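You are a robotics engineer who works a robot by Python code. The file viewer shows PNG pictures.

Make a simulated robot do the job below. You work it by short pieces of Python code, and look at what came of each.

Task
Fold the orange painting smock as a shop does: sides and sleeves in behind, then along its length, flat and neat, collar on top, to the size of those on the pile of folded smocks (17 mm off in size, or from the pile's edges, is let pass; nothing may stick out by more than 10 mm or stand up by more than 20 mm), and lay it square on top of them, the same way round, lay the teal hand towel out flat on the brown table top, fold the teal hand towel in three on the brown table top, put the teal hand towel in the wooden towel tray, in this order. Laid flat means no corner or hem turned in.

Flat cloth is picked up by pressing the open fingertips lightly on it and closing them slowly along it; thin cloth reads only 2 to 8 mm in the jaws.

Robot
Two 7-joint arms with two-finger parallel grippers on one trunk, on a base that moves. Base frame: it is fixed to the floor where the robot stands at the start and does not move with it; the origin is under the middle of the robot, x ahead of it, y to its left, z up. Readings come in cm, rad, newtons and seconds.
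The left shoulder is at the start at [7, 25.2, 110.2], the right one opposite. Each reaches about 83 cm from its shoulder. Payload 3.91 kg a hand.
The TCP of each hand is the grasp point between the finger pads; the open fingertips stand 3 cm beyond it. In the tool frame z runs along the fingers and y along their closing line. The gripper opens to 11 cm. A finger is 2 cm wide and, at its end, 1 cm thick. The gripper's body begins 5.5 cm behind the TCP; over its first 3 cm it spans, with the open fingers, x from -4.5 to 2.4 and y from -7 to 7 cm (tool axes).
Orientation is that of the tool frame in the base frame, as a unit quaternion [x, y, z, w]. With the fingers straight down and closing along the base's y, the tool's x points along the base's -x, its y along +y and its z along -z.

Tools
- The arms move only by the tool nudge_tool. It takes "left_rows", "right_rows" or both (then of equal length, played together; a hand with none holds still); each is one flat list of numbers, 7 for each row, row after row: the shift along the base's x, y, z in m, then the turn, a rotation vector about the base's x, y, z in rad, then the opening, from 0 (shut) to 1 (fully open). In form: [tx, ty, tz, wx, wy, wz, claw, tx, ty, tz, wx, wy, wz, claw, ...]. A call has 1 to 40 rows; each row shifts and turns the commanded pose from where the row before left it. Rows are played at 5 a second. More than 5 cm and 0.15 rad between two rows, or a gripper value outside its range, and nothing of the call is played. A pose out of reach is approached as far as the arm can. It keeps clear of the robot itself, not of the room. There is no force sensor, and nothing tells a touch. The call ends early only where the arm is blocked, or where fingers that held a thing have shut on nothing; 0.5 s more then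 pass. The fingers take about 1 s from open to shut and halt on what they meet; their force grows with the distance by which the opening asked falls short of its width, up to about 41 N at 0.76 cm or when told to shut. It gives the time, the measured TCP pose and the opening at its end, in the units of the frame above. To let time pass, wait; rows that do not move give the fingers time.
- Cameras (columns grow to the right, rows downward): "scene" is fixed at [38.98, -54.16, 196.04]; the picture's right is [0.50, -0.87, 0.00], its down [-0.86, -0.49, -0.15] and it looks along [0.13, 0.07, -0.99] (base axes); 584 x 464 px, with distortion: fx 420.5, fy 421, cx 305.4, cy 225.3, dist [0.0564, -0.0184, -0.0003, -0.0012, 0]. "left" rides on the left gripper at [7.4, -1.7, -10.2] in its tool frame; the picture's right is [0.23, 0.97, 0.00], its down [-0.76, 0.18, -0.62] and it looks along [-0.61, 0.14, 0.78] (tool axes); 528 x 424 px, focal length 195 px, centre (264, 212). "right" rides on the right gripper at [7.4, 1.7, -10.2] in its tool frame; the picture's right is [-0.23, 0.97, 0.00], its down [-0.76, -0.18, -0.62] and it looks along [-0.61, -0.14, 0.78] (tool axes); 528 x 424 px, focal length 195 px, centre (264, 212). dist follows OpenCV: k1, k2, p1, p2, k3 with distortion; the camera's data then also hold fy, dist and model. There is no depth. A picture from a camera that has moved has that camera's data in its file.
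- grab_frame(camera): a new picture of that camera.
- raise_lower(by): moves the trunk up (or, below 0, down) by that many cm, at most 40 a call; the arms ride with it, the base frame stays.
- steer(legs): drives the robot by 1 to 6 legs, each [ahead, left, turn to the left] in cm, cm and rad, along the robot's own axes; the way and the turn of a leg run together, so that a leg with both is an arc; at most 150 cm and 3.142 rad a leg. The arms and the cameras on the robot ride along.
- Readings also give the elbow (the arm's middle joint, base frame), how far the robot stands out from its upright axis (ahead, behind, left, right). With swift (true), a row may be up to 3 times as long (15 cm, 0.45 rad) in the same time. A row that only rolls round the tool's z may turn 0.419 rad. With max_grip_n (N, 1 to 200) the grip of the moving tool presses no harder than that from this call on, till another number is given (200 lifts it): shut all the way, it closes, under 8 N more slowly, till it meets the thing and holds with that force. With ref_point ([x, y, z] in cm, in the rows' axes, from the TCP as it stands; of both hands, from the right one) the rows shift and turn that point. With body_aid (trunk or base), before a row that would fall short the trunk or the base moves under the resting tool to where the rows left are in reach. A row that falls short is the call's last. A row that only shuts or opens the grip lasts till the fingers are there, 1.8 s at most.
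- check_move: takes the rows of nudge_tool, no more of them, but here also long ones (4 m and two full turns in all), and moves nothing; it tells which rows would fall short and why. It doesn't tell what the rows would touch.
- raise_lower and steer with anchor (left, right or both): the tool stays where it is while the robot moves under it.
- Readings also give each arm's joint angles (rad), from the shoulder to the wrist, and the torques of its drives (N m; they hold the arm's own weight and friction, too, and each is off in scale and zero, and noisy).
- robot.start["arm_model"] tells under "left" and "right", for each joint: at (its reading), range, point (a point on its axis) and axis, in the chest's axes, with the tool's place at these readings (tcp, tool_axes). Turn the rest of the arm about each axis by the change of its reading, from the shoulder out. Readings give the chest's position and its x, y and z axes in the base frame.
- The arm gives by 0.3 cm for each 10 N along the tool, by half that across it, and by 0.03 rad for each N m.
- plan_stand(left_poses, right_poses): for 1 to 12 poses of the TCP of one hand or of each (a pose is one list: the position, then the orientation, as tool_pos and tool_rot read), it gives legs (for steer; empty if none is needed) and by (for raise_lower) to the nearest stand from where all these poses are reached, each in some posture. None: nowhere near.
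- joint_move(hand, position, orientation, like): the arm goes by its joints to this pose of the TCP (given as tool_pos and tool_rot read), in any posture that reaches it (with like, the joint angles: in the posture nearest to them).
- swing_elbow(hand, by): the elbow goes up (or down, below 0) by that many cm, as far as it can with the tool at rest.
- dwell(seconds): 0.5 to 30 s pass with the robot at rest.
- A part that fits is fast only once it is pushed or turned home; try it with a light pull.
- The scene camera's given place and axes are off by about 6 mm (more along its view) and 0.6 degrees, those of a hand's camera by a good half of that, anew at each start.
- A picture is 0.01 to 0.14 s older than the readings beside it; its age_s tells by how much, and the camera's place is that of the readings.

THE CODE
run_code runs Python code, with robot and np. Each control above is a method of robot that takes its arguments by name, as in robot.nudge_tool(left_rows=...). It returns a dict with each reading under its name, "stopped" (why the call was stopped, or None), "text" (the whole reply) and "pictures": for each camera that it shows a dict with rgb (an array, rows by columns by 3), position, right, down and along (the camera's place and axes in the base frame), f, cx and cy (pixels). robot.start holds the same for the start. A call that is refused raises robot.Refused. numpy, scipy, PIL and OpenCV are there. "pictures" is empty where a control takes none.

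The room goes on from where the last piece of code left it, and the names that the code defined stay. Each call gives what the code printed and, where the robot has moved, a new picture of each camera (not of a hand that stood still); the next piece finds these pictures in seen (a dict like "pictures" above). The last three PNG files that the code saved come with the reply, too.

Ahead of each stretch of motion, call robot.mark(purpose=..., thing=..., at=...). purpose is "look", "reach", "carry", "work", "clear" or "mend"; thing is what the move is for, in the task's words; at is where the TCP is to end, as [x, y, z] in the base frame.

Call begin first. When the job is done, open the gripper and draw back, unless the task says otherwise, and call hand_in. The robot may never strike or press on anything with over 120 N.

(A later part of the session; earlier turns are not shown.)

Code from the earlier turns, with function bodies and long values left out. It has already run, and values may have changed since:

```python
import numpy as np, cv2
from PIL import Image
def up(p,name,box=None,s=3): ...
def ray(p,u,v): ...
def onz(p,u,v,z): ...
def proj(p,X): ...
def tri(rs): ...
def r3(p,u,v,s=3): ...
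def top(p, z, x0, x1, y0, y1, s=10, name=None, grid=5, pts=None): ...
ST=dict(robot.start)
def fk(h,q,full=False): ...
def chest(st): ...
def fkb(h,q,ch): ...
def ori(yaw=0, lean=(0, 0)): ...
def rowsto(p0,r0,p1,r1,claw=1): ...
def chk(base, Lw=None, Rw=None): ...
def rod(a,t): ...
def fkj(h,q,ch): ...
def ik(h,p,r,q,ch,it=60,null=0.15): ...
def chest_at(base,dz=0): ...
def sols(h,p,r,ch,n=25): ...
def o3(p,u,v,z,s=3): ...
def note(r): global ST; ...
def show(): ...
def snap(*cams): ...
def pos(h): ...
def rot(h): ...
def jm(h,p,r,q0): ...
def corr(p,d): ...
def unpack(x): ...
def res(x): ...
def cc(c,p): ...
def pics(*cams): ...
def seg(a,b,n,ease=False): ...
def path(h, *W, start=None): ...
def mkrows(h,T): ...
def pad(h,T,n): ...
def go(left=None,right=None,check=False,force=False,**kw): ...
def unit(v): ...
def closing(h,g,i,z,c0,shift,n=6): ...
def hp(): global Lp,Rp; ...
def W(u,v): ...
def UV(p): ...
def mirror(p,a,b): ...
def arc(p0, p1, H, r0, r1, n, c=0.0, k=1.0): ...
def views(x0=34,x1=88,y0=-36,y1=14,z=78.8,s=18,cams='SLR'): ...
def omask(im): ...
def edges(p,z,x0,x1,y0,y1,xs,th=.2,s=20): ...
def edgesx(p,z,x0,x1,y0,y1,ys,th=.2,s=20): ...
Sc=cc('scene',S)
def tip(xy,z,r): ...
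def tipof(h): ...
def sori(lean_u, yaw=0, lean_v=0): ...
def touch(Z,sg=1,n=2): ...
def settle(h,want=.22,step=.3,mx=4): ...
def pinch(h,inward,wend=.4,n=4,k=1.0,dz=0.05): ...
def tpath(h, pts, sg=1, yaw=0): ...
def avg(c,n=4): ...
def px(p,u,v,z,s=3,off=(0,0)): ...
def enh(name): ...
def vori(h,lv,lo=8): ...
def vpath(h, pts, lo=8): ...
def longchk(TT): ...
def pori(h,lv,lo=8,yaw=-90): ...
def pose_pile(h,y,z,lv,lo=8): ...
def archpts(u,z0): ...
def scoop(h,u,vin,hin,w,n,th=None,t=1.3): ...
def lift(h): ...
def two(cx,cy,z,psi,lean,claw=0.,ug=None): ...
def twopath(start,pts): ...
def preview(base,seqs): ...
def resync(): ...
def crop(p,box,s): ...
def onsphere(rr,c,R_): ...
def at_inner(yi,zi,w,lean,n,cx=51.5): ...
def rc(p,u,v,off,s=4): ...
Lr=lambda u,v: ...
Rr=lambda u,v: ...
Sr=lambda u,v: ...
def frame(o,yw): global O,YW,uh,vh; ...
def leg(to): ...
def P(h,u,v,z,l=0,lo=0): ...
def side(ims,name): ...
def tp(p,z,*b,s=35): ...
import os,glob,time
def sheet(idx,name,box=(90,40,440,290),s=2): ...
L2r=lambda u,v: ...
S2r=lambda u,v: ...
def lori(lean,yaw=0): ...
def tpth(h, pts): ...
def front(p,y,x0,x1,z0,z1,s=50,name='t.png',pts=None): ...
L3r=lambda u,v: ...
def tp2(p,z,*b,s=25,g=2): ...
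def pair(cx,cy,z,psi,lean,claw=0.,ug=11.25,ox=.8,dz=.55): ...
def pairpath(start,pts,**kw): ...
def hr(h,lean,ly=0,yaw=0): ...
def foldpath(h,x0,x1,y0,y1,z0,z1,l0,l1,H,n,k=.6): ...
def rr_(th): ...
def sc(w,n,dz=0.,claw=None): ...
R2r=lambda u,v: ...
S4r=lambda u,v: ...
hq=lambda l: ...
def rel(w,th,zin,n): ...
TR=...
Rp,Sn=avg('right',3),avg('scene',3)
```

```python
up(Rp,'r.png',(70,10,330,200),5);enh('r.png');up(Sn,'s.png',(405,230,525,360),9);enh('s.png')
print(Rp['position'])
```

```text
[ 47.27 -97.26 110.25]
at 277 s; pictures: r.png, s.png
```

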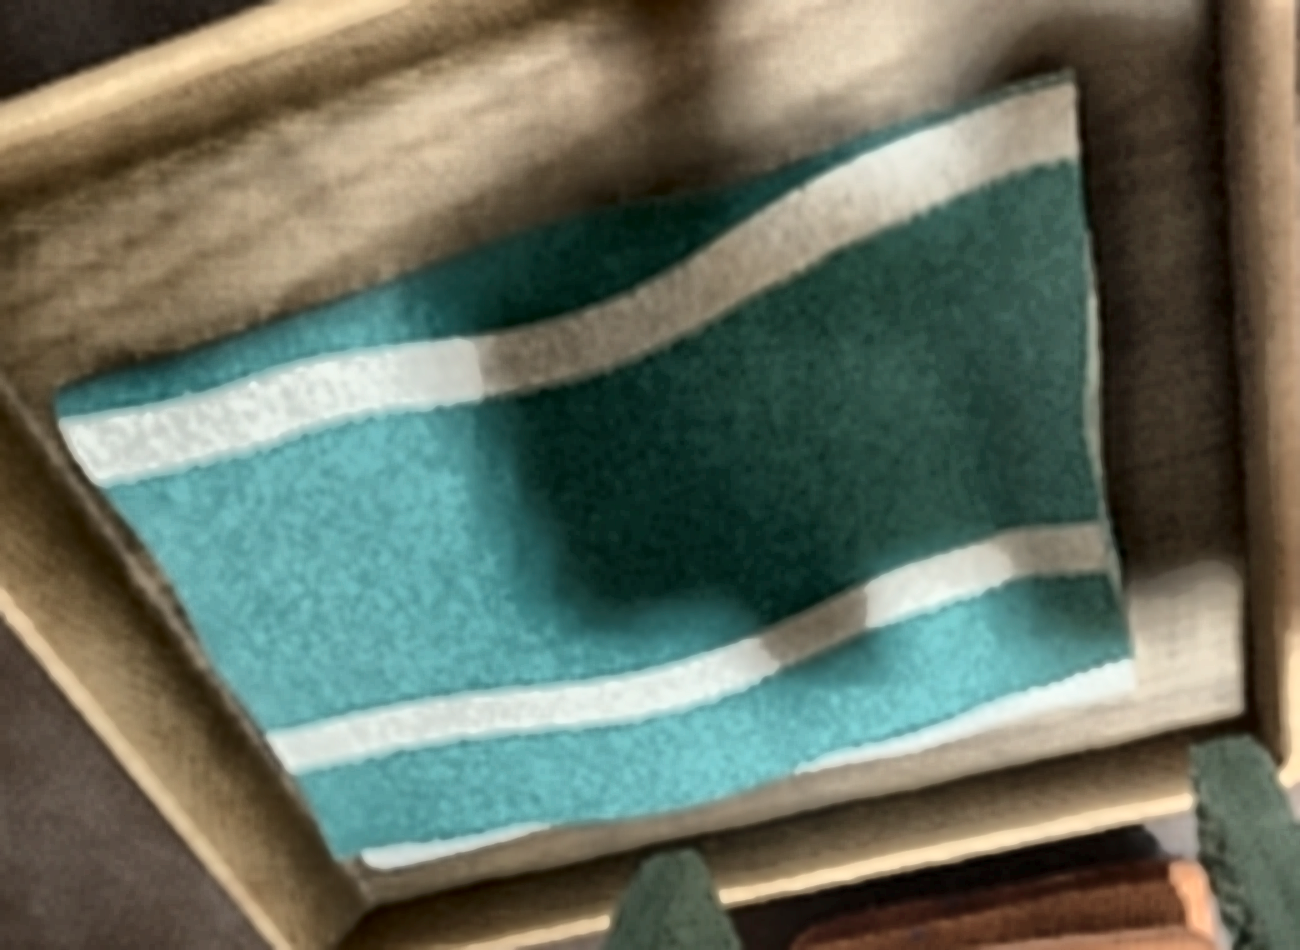

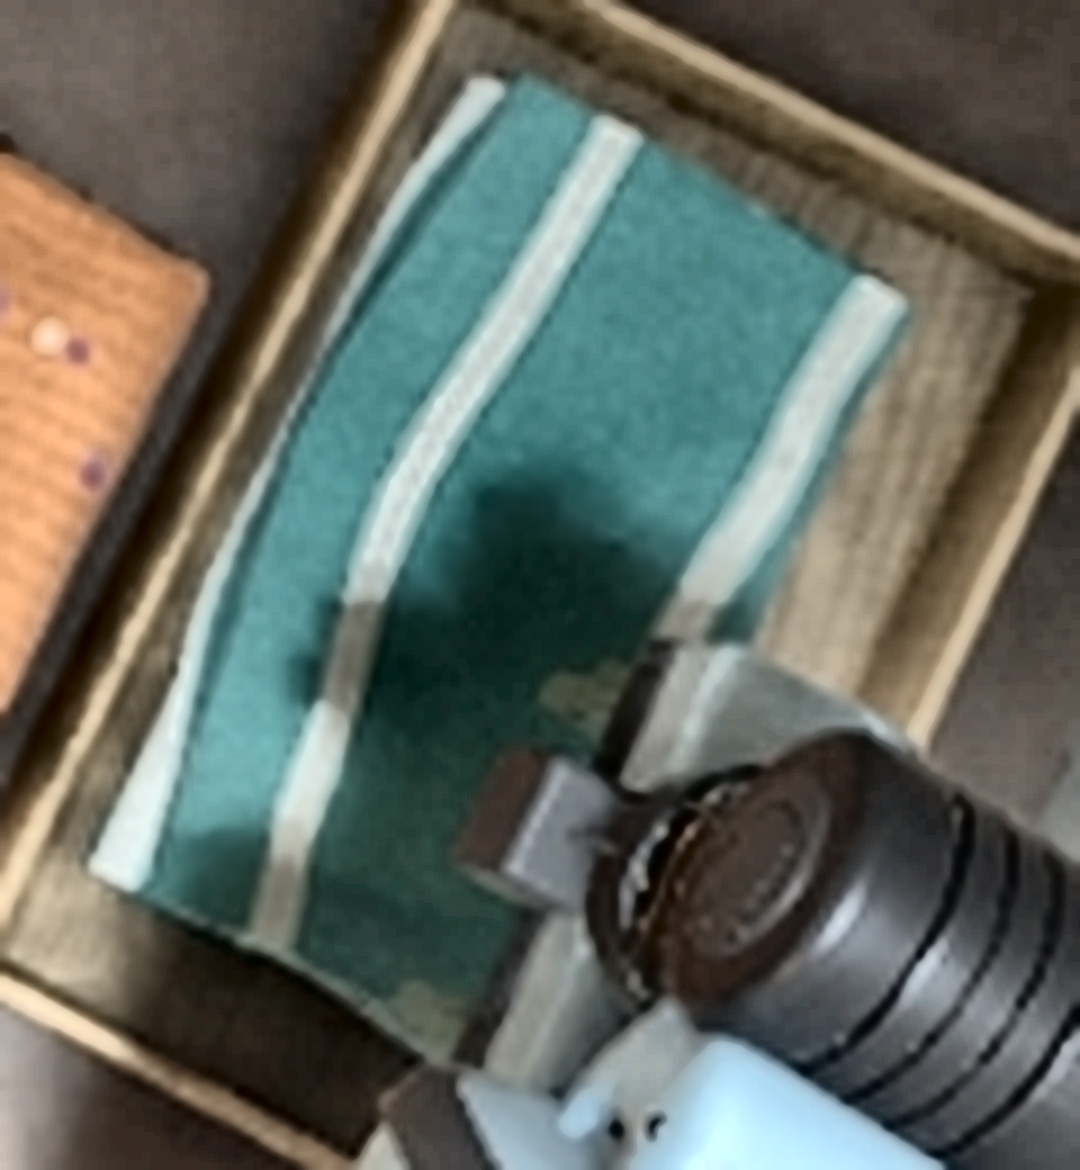

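```python
R5=lambda u,v: rc(Rp,u,v,(70,10),5);S9=lambda u,v: rc(Sn,u,v,(405,230),9)
for k,(a,b) in {'s5 near':((1104,546),(272,942)),'s2 near':((1133,690),(92,865)),'s5 far':((283,752),(620,124)),'s4 far':((82,452),(884,287)),'hem far':((337,858),(522,72)),'floor near':((1243,712),(8,945)),'floor far':((372,903),(460,8))}.items():
    print(k,tri([R5(*a),S9(*b)]))
TR=tpth('right',[(42,-88,96,hq(-12),.85,4),(34,-85,94,hq(-25),1.,4)])
print(longchk({'right':TR}))
t=TR[-1];print(ik('right',t[0],t[1],ST['right_joint angles'],chest(ST)))
```

```text
s5 near (array([ 44.94, -90.48,  82.13]), [0.41, 0.41])
s2 near (array([ 44.37, -85.56,  79.85]), [0.39, 0.39])
s5 far (array([ 71.43, -89.11,  81.09]), [0.04, 0.04])
s4 far (array([ 70.52, -97.63,  82.27]), [0.01, 0.01])
hem far (array([ 71.22, -85.65,  81.92]), [0.11, 0.11])
floor near (array([ 41.05, -84.33,  80.12]), [0.4, 0.4])
floor far (array([ 72.27, -83.35,  80.72]), [0.06, 0.06])
right hand would fall short: row 8 (row 8: joint 2, 6 at its end (1 is at the shoulder); short by 1.3 cm and 0.035 rad; another posture of the arm reaches the last pose; with body_aid the robot looks for a place from which the rows are in reach)
(array([ 2.42,  2.57, -1.41,  2.29,  1.73, -1.59, -1.98]), np.float64(6.6485891298477355), np.float64(0.0), array([[ 27.39, -46.27, 110.14],
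       [ 27.36, -53.27, 110.14],
       [ 19.41, -58.68, 107.45],
       [  2.24, -73.79, 102.13],
       [  9.84, -79.32, 106.26],
       [ 27.94, -85.01, 115.01],
       [ 30.26, -84.88, 110.02]]))
at 277 s; pictures: scene
```

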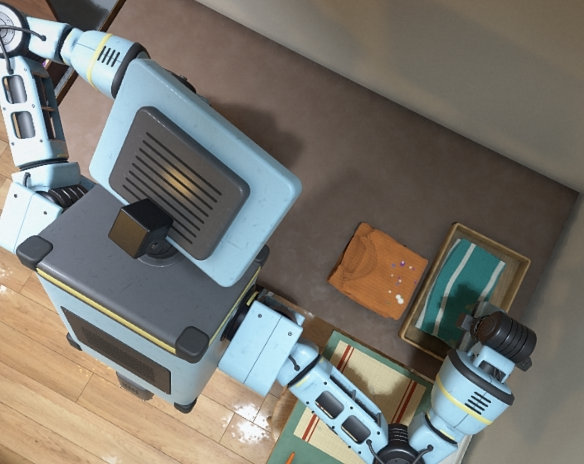

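```python
TR=tpth('right',[(41,-88,95,hq(0),.85,3),(32.5,-86,90.5,hq(0),1.,4)])
print(longchk({'right':TR}))
t=TR[-1];print(ik('right',t[0],t[1],ST['right_joint angles'],chest(ST)))
```

```text
every row is in reach
(array([ 1.84,  2.48, -1.45,  2.25,  1.71, -1.42, -1.84]), np.float64(5.4743759271118575e-14), np.float64(0.08166562025415347), array([[ 27.39, -46.27, 110.14],
       [ 27.36, -53.27, 110.14],
       [ 19.69, -59.34, 112.1 ],
       [  3.62, -75.88, 116.6 ],
       [ 12.41, -81.09, 115.56],
       [ 32.5 , -86.  , 112.5 ],
       [ 32.5 , -86.  , 107.  ]]))
at 277 s; pictures: scene
```

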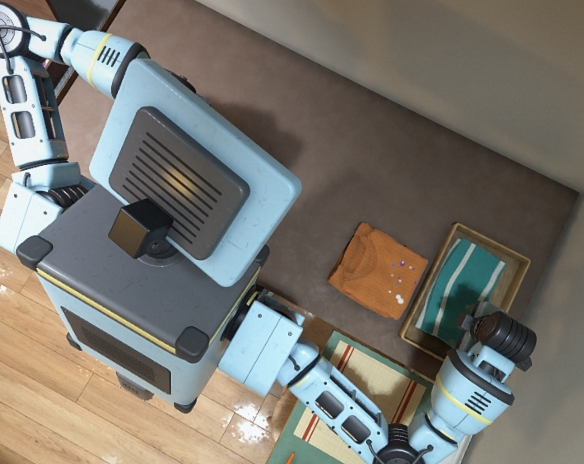

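```python
robot.mark(purpose='clear',thing='teal hand towel',at=[32.5,-86.,93.5])
go(right=TR)
Rq,Sq=avg('right',6),avg('scene',6);up(Rq,'r.png',(20,60,260,260),5);enh('r.png');up(Sq,'s.png',(315,200,545,390),5)
```

```text
right cmd [ 32.5 -86.   93.5] err [-0.01  0.01  0.01] rot 0.003 w 10.96 tq [-6.08, 0.03, 7.34, -0.59, 0.06, -0.11, 0.03]
at 279 s; pictures: scene, right, r.png, s.png
```

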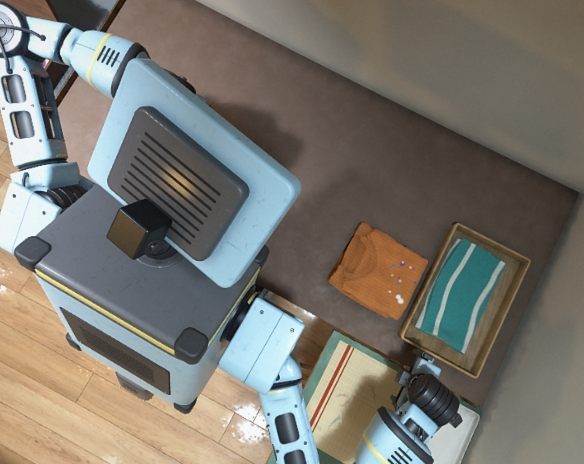

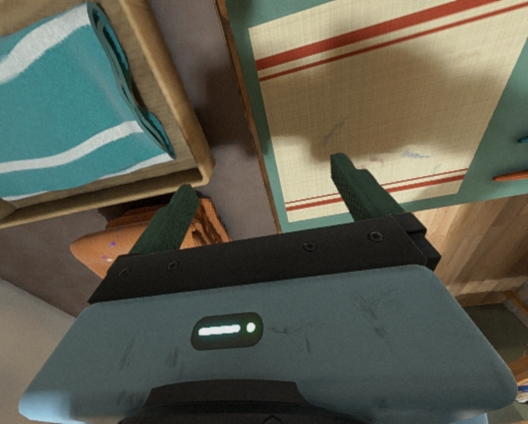

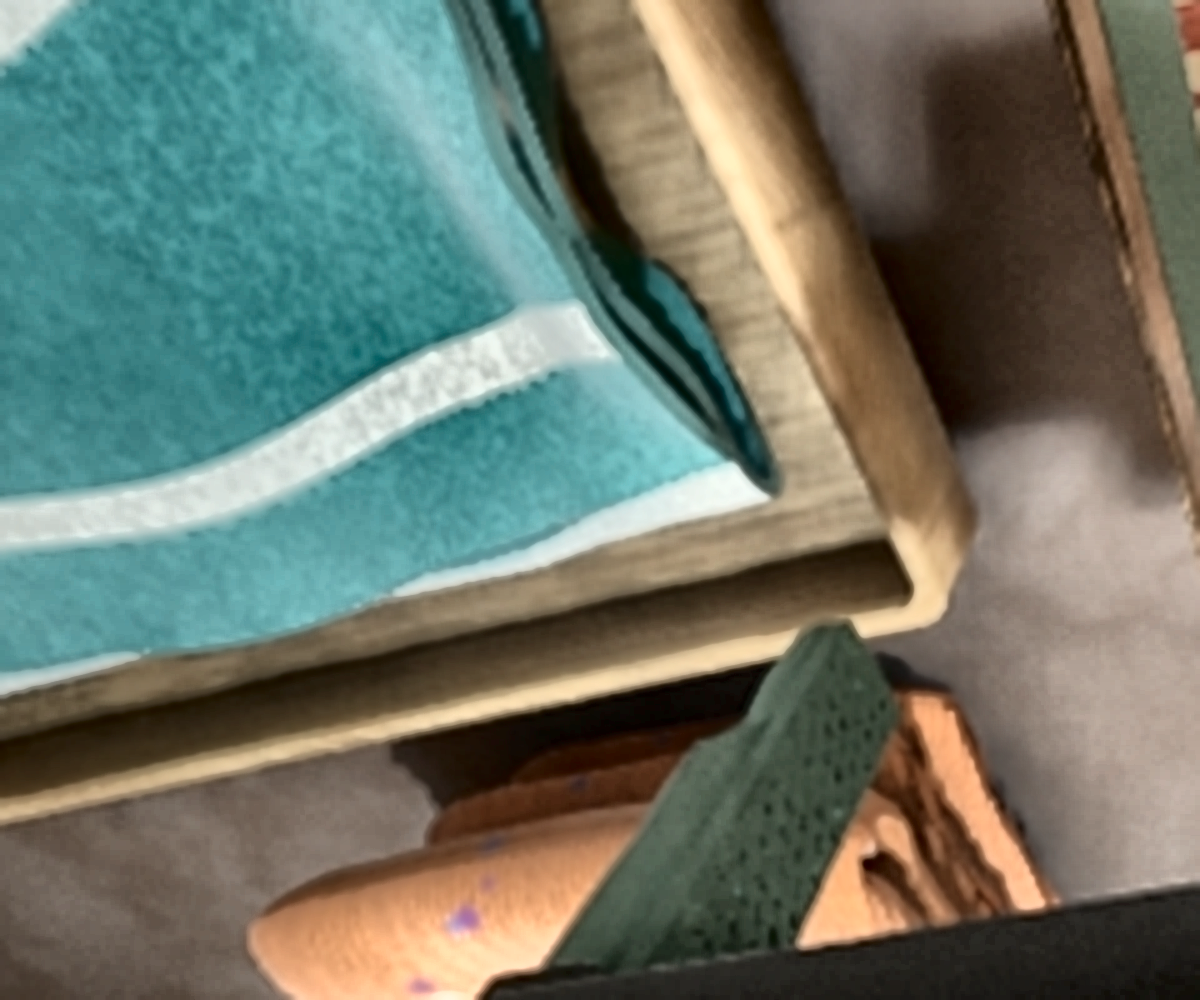

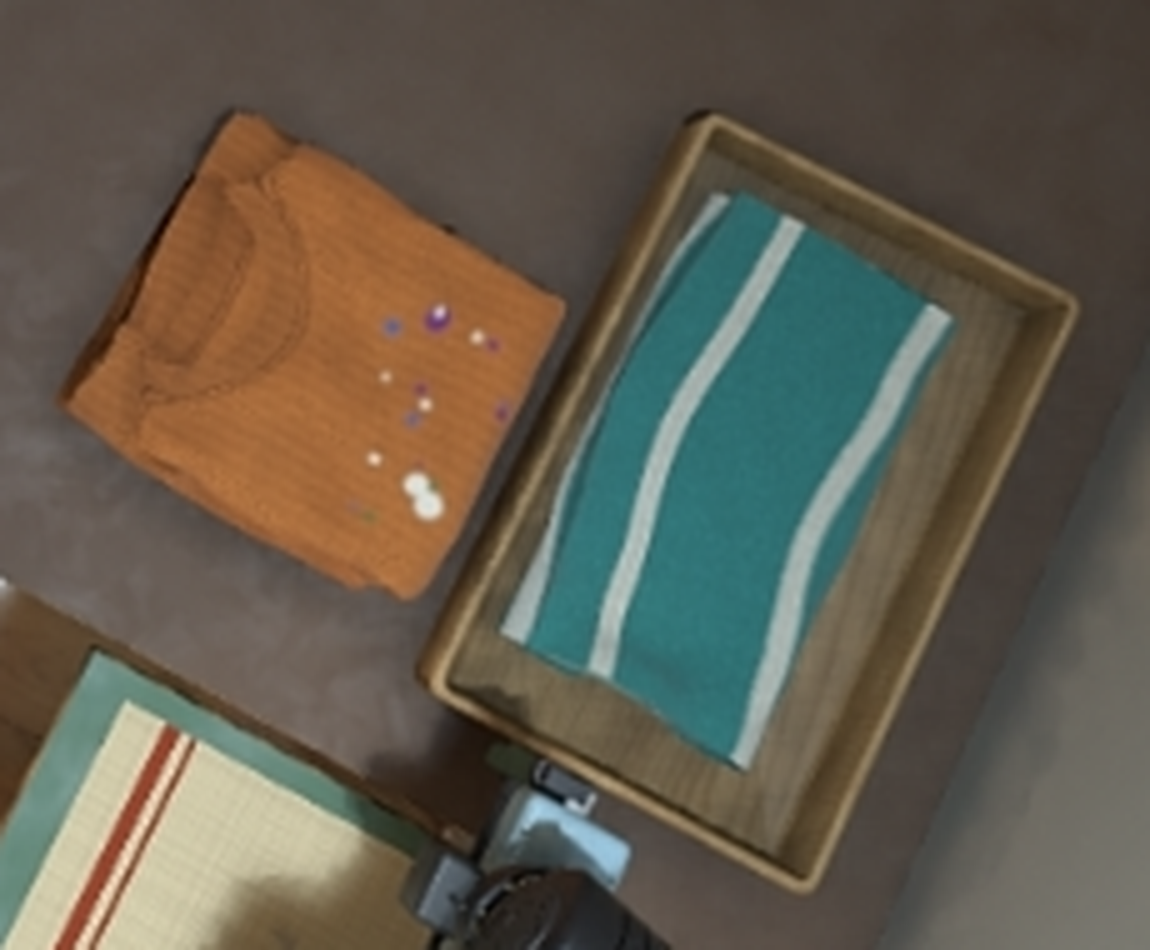

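```python
Rq=avg('right',12)
def gam(name,g=.6):
    im=np.array(Image.open(name));Image.fromarray((255*(im/255.)**g).astype(np.uint8)).save(name)
top(Rq,80,39,52,-102,-83,60,'t.png',grid=1);gam('t.png',.55)
def endview(p,x,y0,y1,z0,z1,s=60,name='e.png'):
    ys=y1-(np.arange(int((y1-y0)*s))+.5)/s;zs=z1-(np.arange(int((z1-z0)*s))+.5)/s
    YY,ZZ=np.meshgrid(ys,zs);uv=proj(p,np.stack([np.full(YY.size,x),YY.ravel(),ZZ.ravel()],1)).astype(np.float32)
    im=cv2.remap(p['rgb'],uv[:,0].reshape(YY.shape),uv[:,1].reshape(YY.shape),cv2.INTER_CUBIC);im=(255*(im/255.)**.55).astype(np.uint8)
    for z in range(int(np.ceil(z0)),int(z1)+1):
        cv2.line(im,(0,int((z1-z)*s)),(25,int((z1-z)*s)),(255,255,0),1);cv2.putText(im,str(z),(2,int((z1-z)*s)-2),0,.45,(255,255,0),1,cv2.LINE_AA)
    for y in range(int(np.ceil(y0)),int(y1)+1): cv2.putText(im,str(y),(int((y1-y)*s)+2,12),0,.45,(255,255,0),1,cv2.LINE_AA)
    Image.fromarray(im).save(name)
endview(Rq,44.8,-102,-83,76,86)
Q=lambda u,v: rc(Rq,u,v,(20,60),5)
print(tri([Q(597,330),R5(1104,546)]),tri([Q(772,492),R5(1133,690)]),tri([Q(888,540),R5(1243,712)]))
```

```text
(array([ 45.3 , -90.31,  81.61]), [0.03, 0.03]) (array([ 44.7 , -85.38,  79.25]), [0.11, 0.11]) (array([ 41.54, -84.32,  80.65]), [0.13, 0.13])
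at 279 s; pictures: t.png, e.png
```

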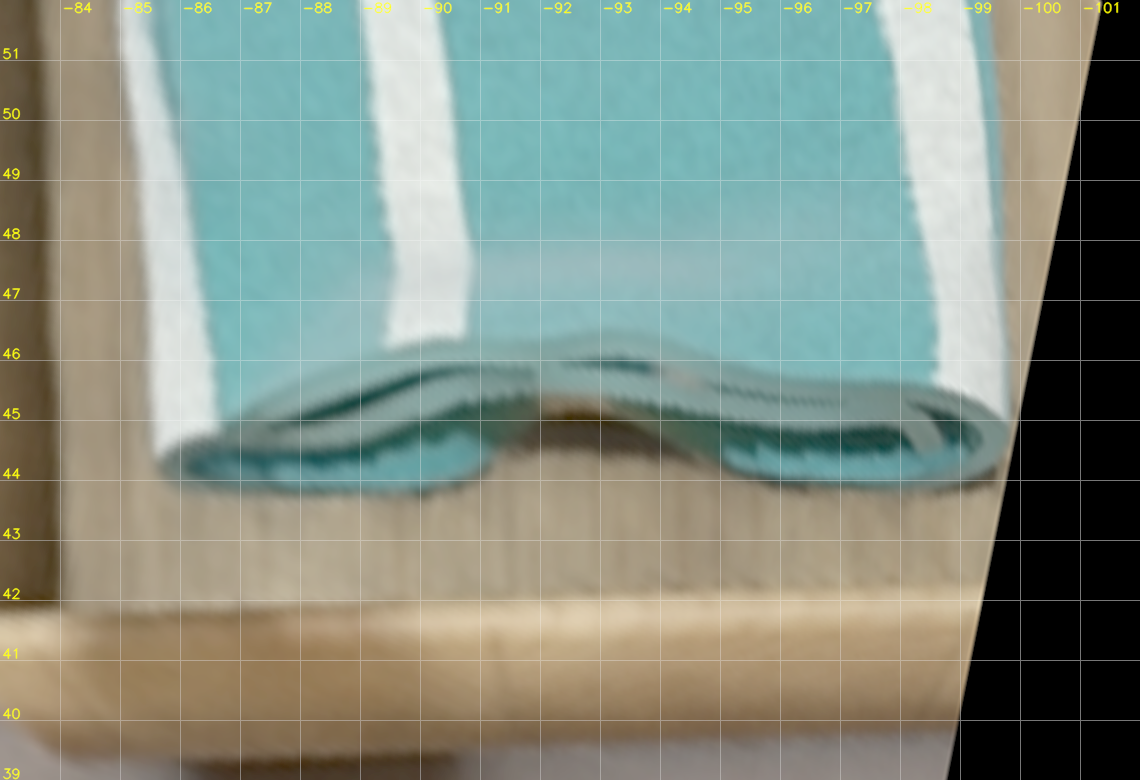

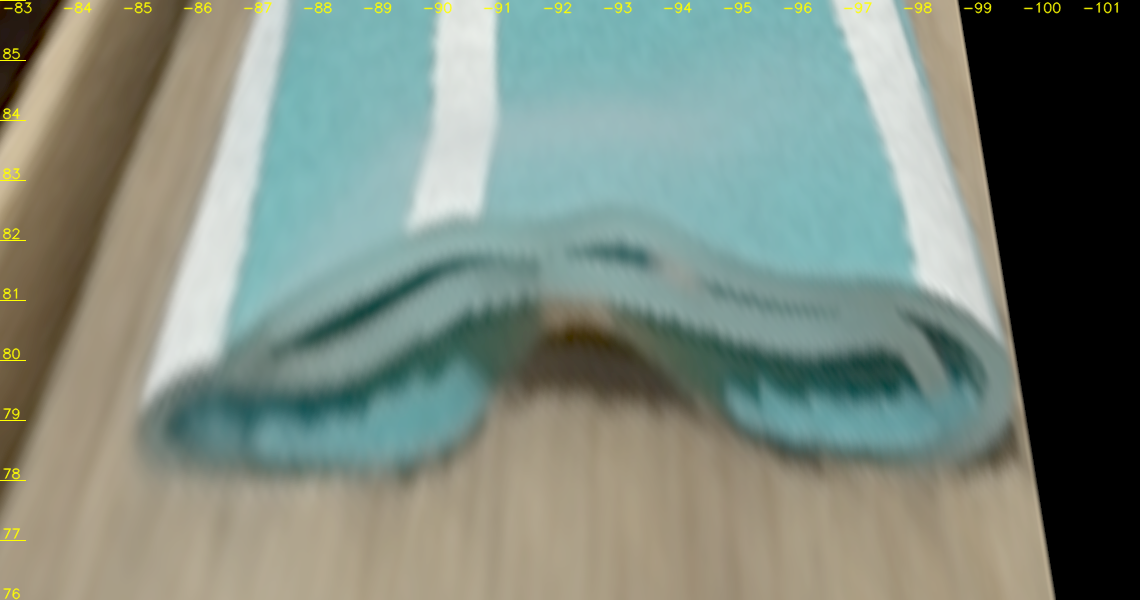

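```python
TR=tpth('right',[(41,-90.3,88.5,None,.5,3),(46.3,-92.5,85.5,None,.14,3),(46.3,-92.5,82.3,None,.14,2),(46.3,-92.5,79.9,None,.14,4)])
robot.mark(purpose='mend',thing='teal hand towel',at=[46.3,-92.5,82.9])
go(right=TR)
Rp=avg('right',3);up(Rp,'r.png',(100,40,400,270),4);gam('r.png',.7)
```

```text
right cmd [ 46.3 -92.5  82.9] err [-0.07  0.05  0.23] rot 0.004 w 1.51 tq [0.22, 0.72, 6.35, 0.15, -0.14, 0.2, 0.06]
at 282 s; pictures: scene, right, r.png
```

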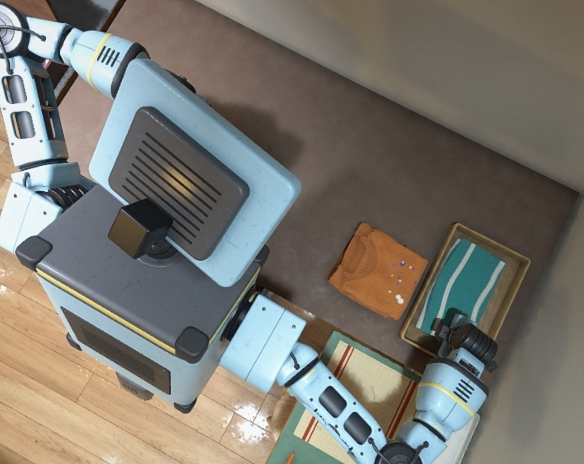

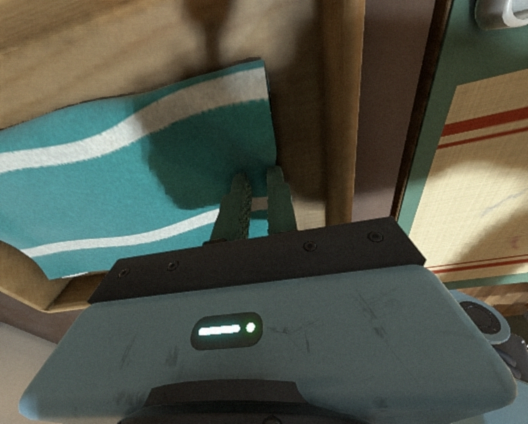

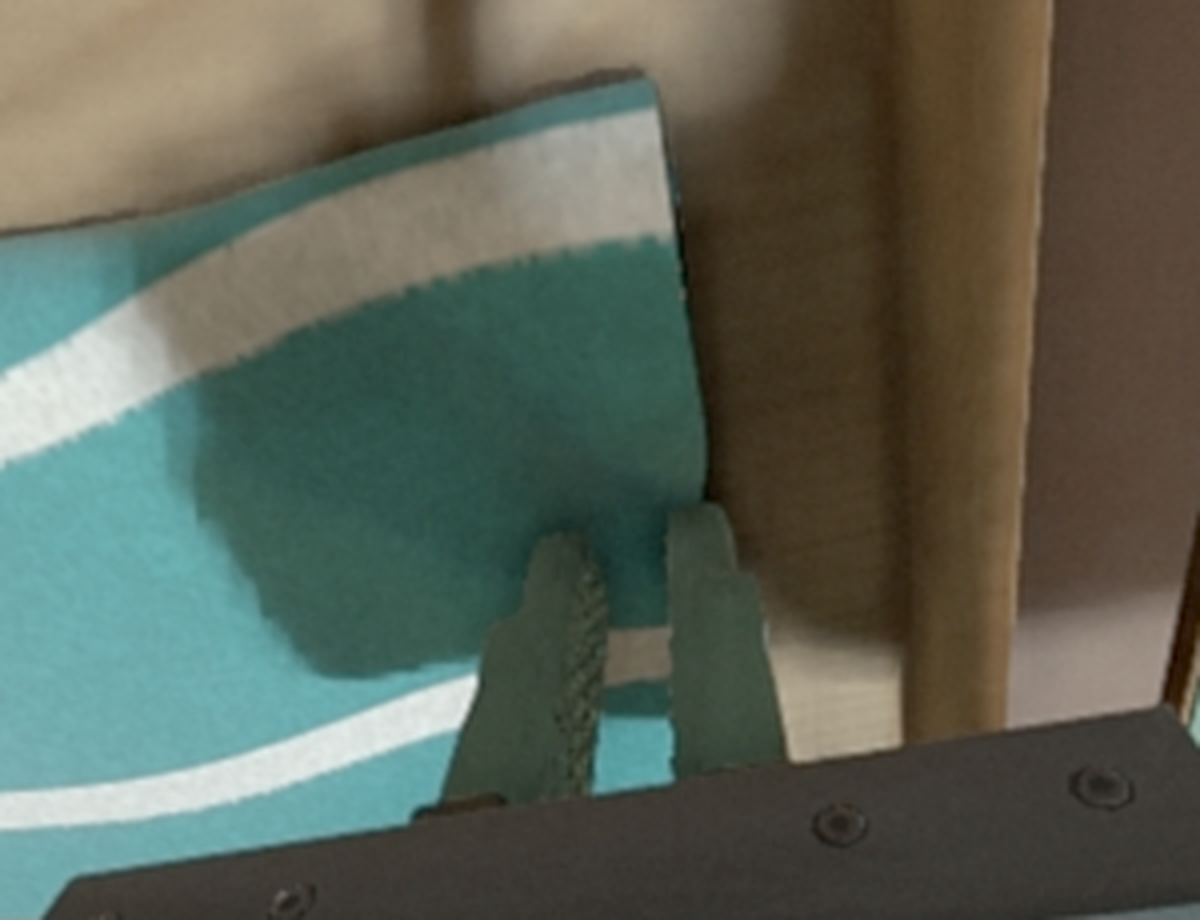

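```python
TR=tpth('right',[(46.3,-92.5,82.5,None,.14,2),(45.5,-92,87,None,.2,2),(40,-89.5,90.5,None,.6,2),(33.5,-86.5,92,None,1.,3)])
robot.mark(purpose='clear',thing='teal hand towel',at=[33.5,-86.5,95.])
go(right=TR)
note(robot.dwell(seconds=2.0))
Rq,Sq=avg('right',10),avg('scene',6);endview(Rq,44.8,-102,-83,76,86);up(Sq,'s.png',(315,200,545,390),5)
side([tp2(Sc,82.5,36,78,-108,-55,s=13,g=5),tp2(Sq,82.5,36,78,-108,-55,s=13,g=5)],'a.png');os.remove('_t.png');show()
```

```text
right cmd [ 33.5 -86.5  95. ] err [-0.06  0.    0.07] rot 0.008 w 10.98 tq [-5.75, -0.46, 6.9, -0.89, 0.03, -0.04, 0.04]
left [57.96, -13.0, 97.06] [0.707, 0.707, 0.001, -0.001] w 3.89 q [2.482, 0.73, -1.808, 2.269, 1.819, -1.412, -0.084] tq [16.55, -0.24, 5.85, -1.92, 0.04, 0.09, -0.02]
right [33.47, -86.55, 95.04] [0.717, -0.697, 0.0, -0.003] w 10.98 q [2.07, 2.424, -1.449, 2.215, 1.651, -1.653, -1.808] tq [-5.29, -0.01, 7.16, -0.69, -0.02, -0.01, 0.03]
t 286.1 base [20.19, -27.99, -0.007] chest [25.65, -28.06, 111.51]
at 286 s; pictures: scene, right, e.png, s.png, a.png
```

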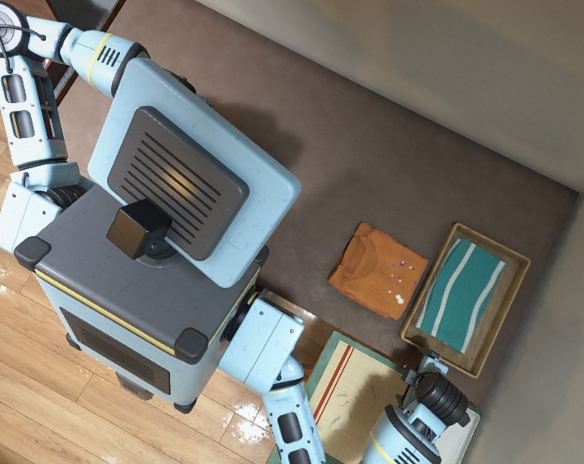

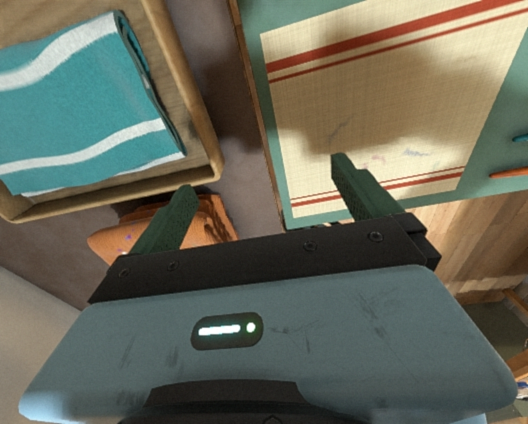

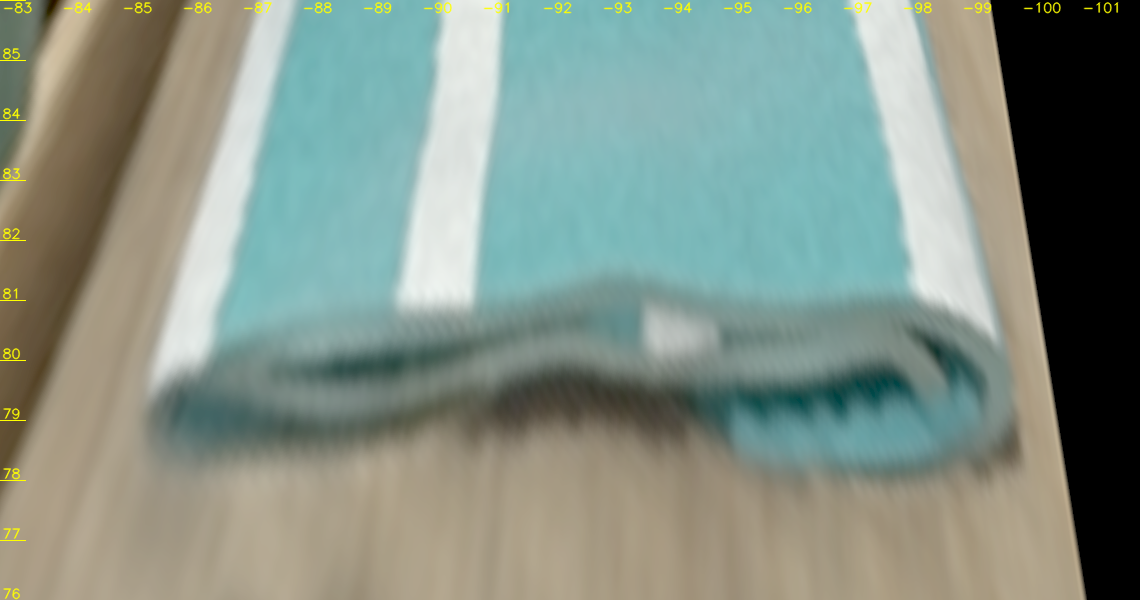

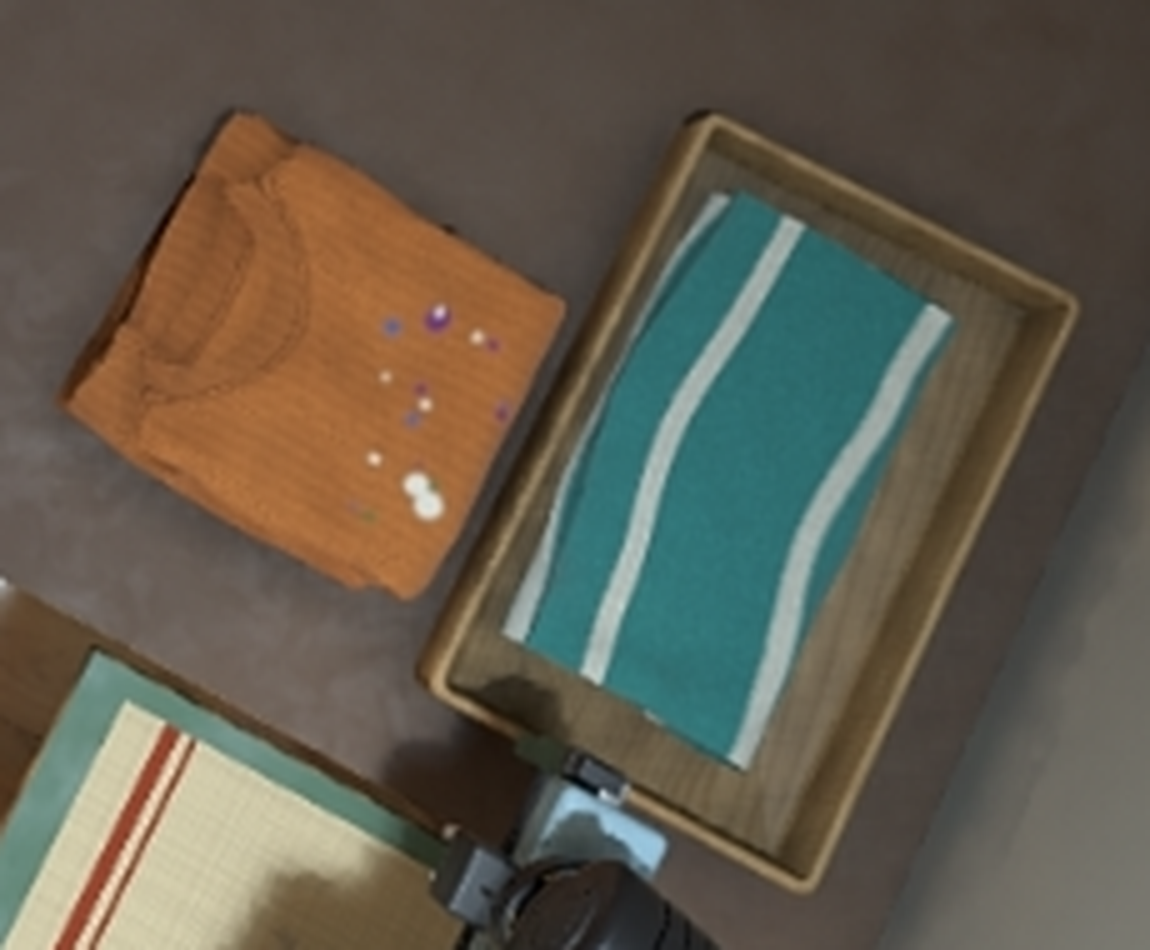

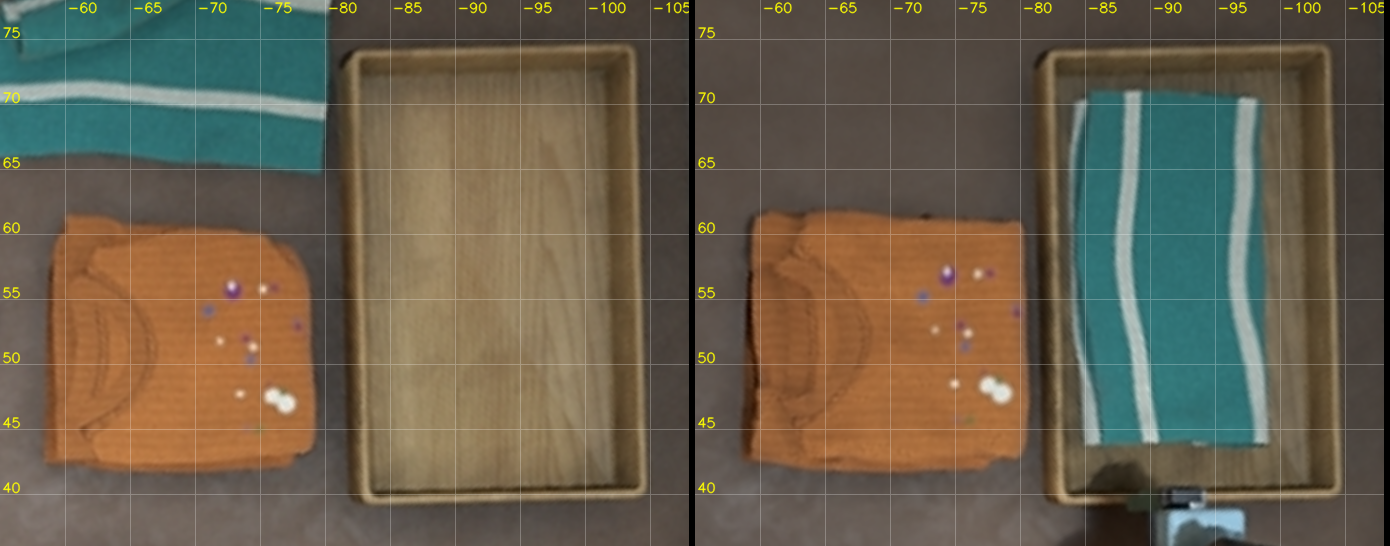

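Request:
hand_in()

```text
Handed in.
```

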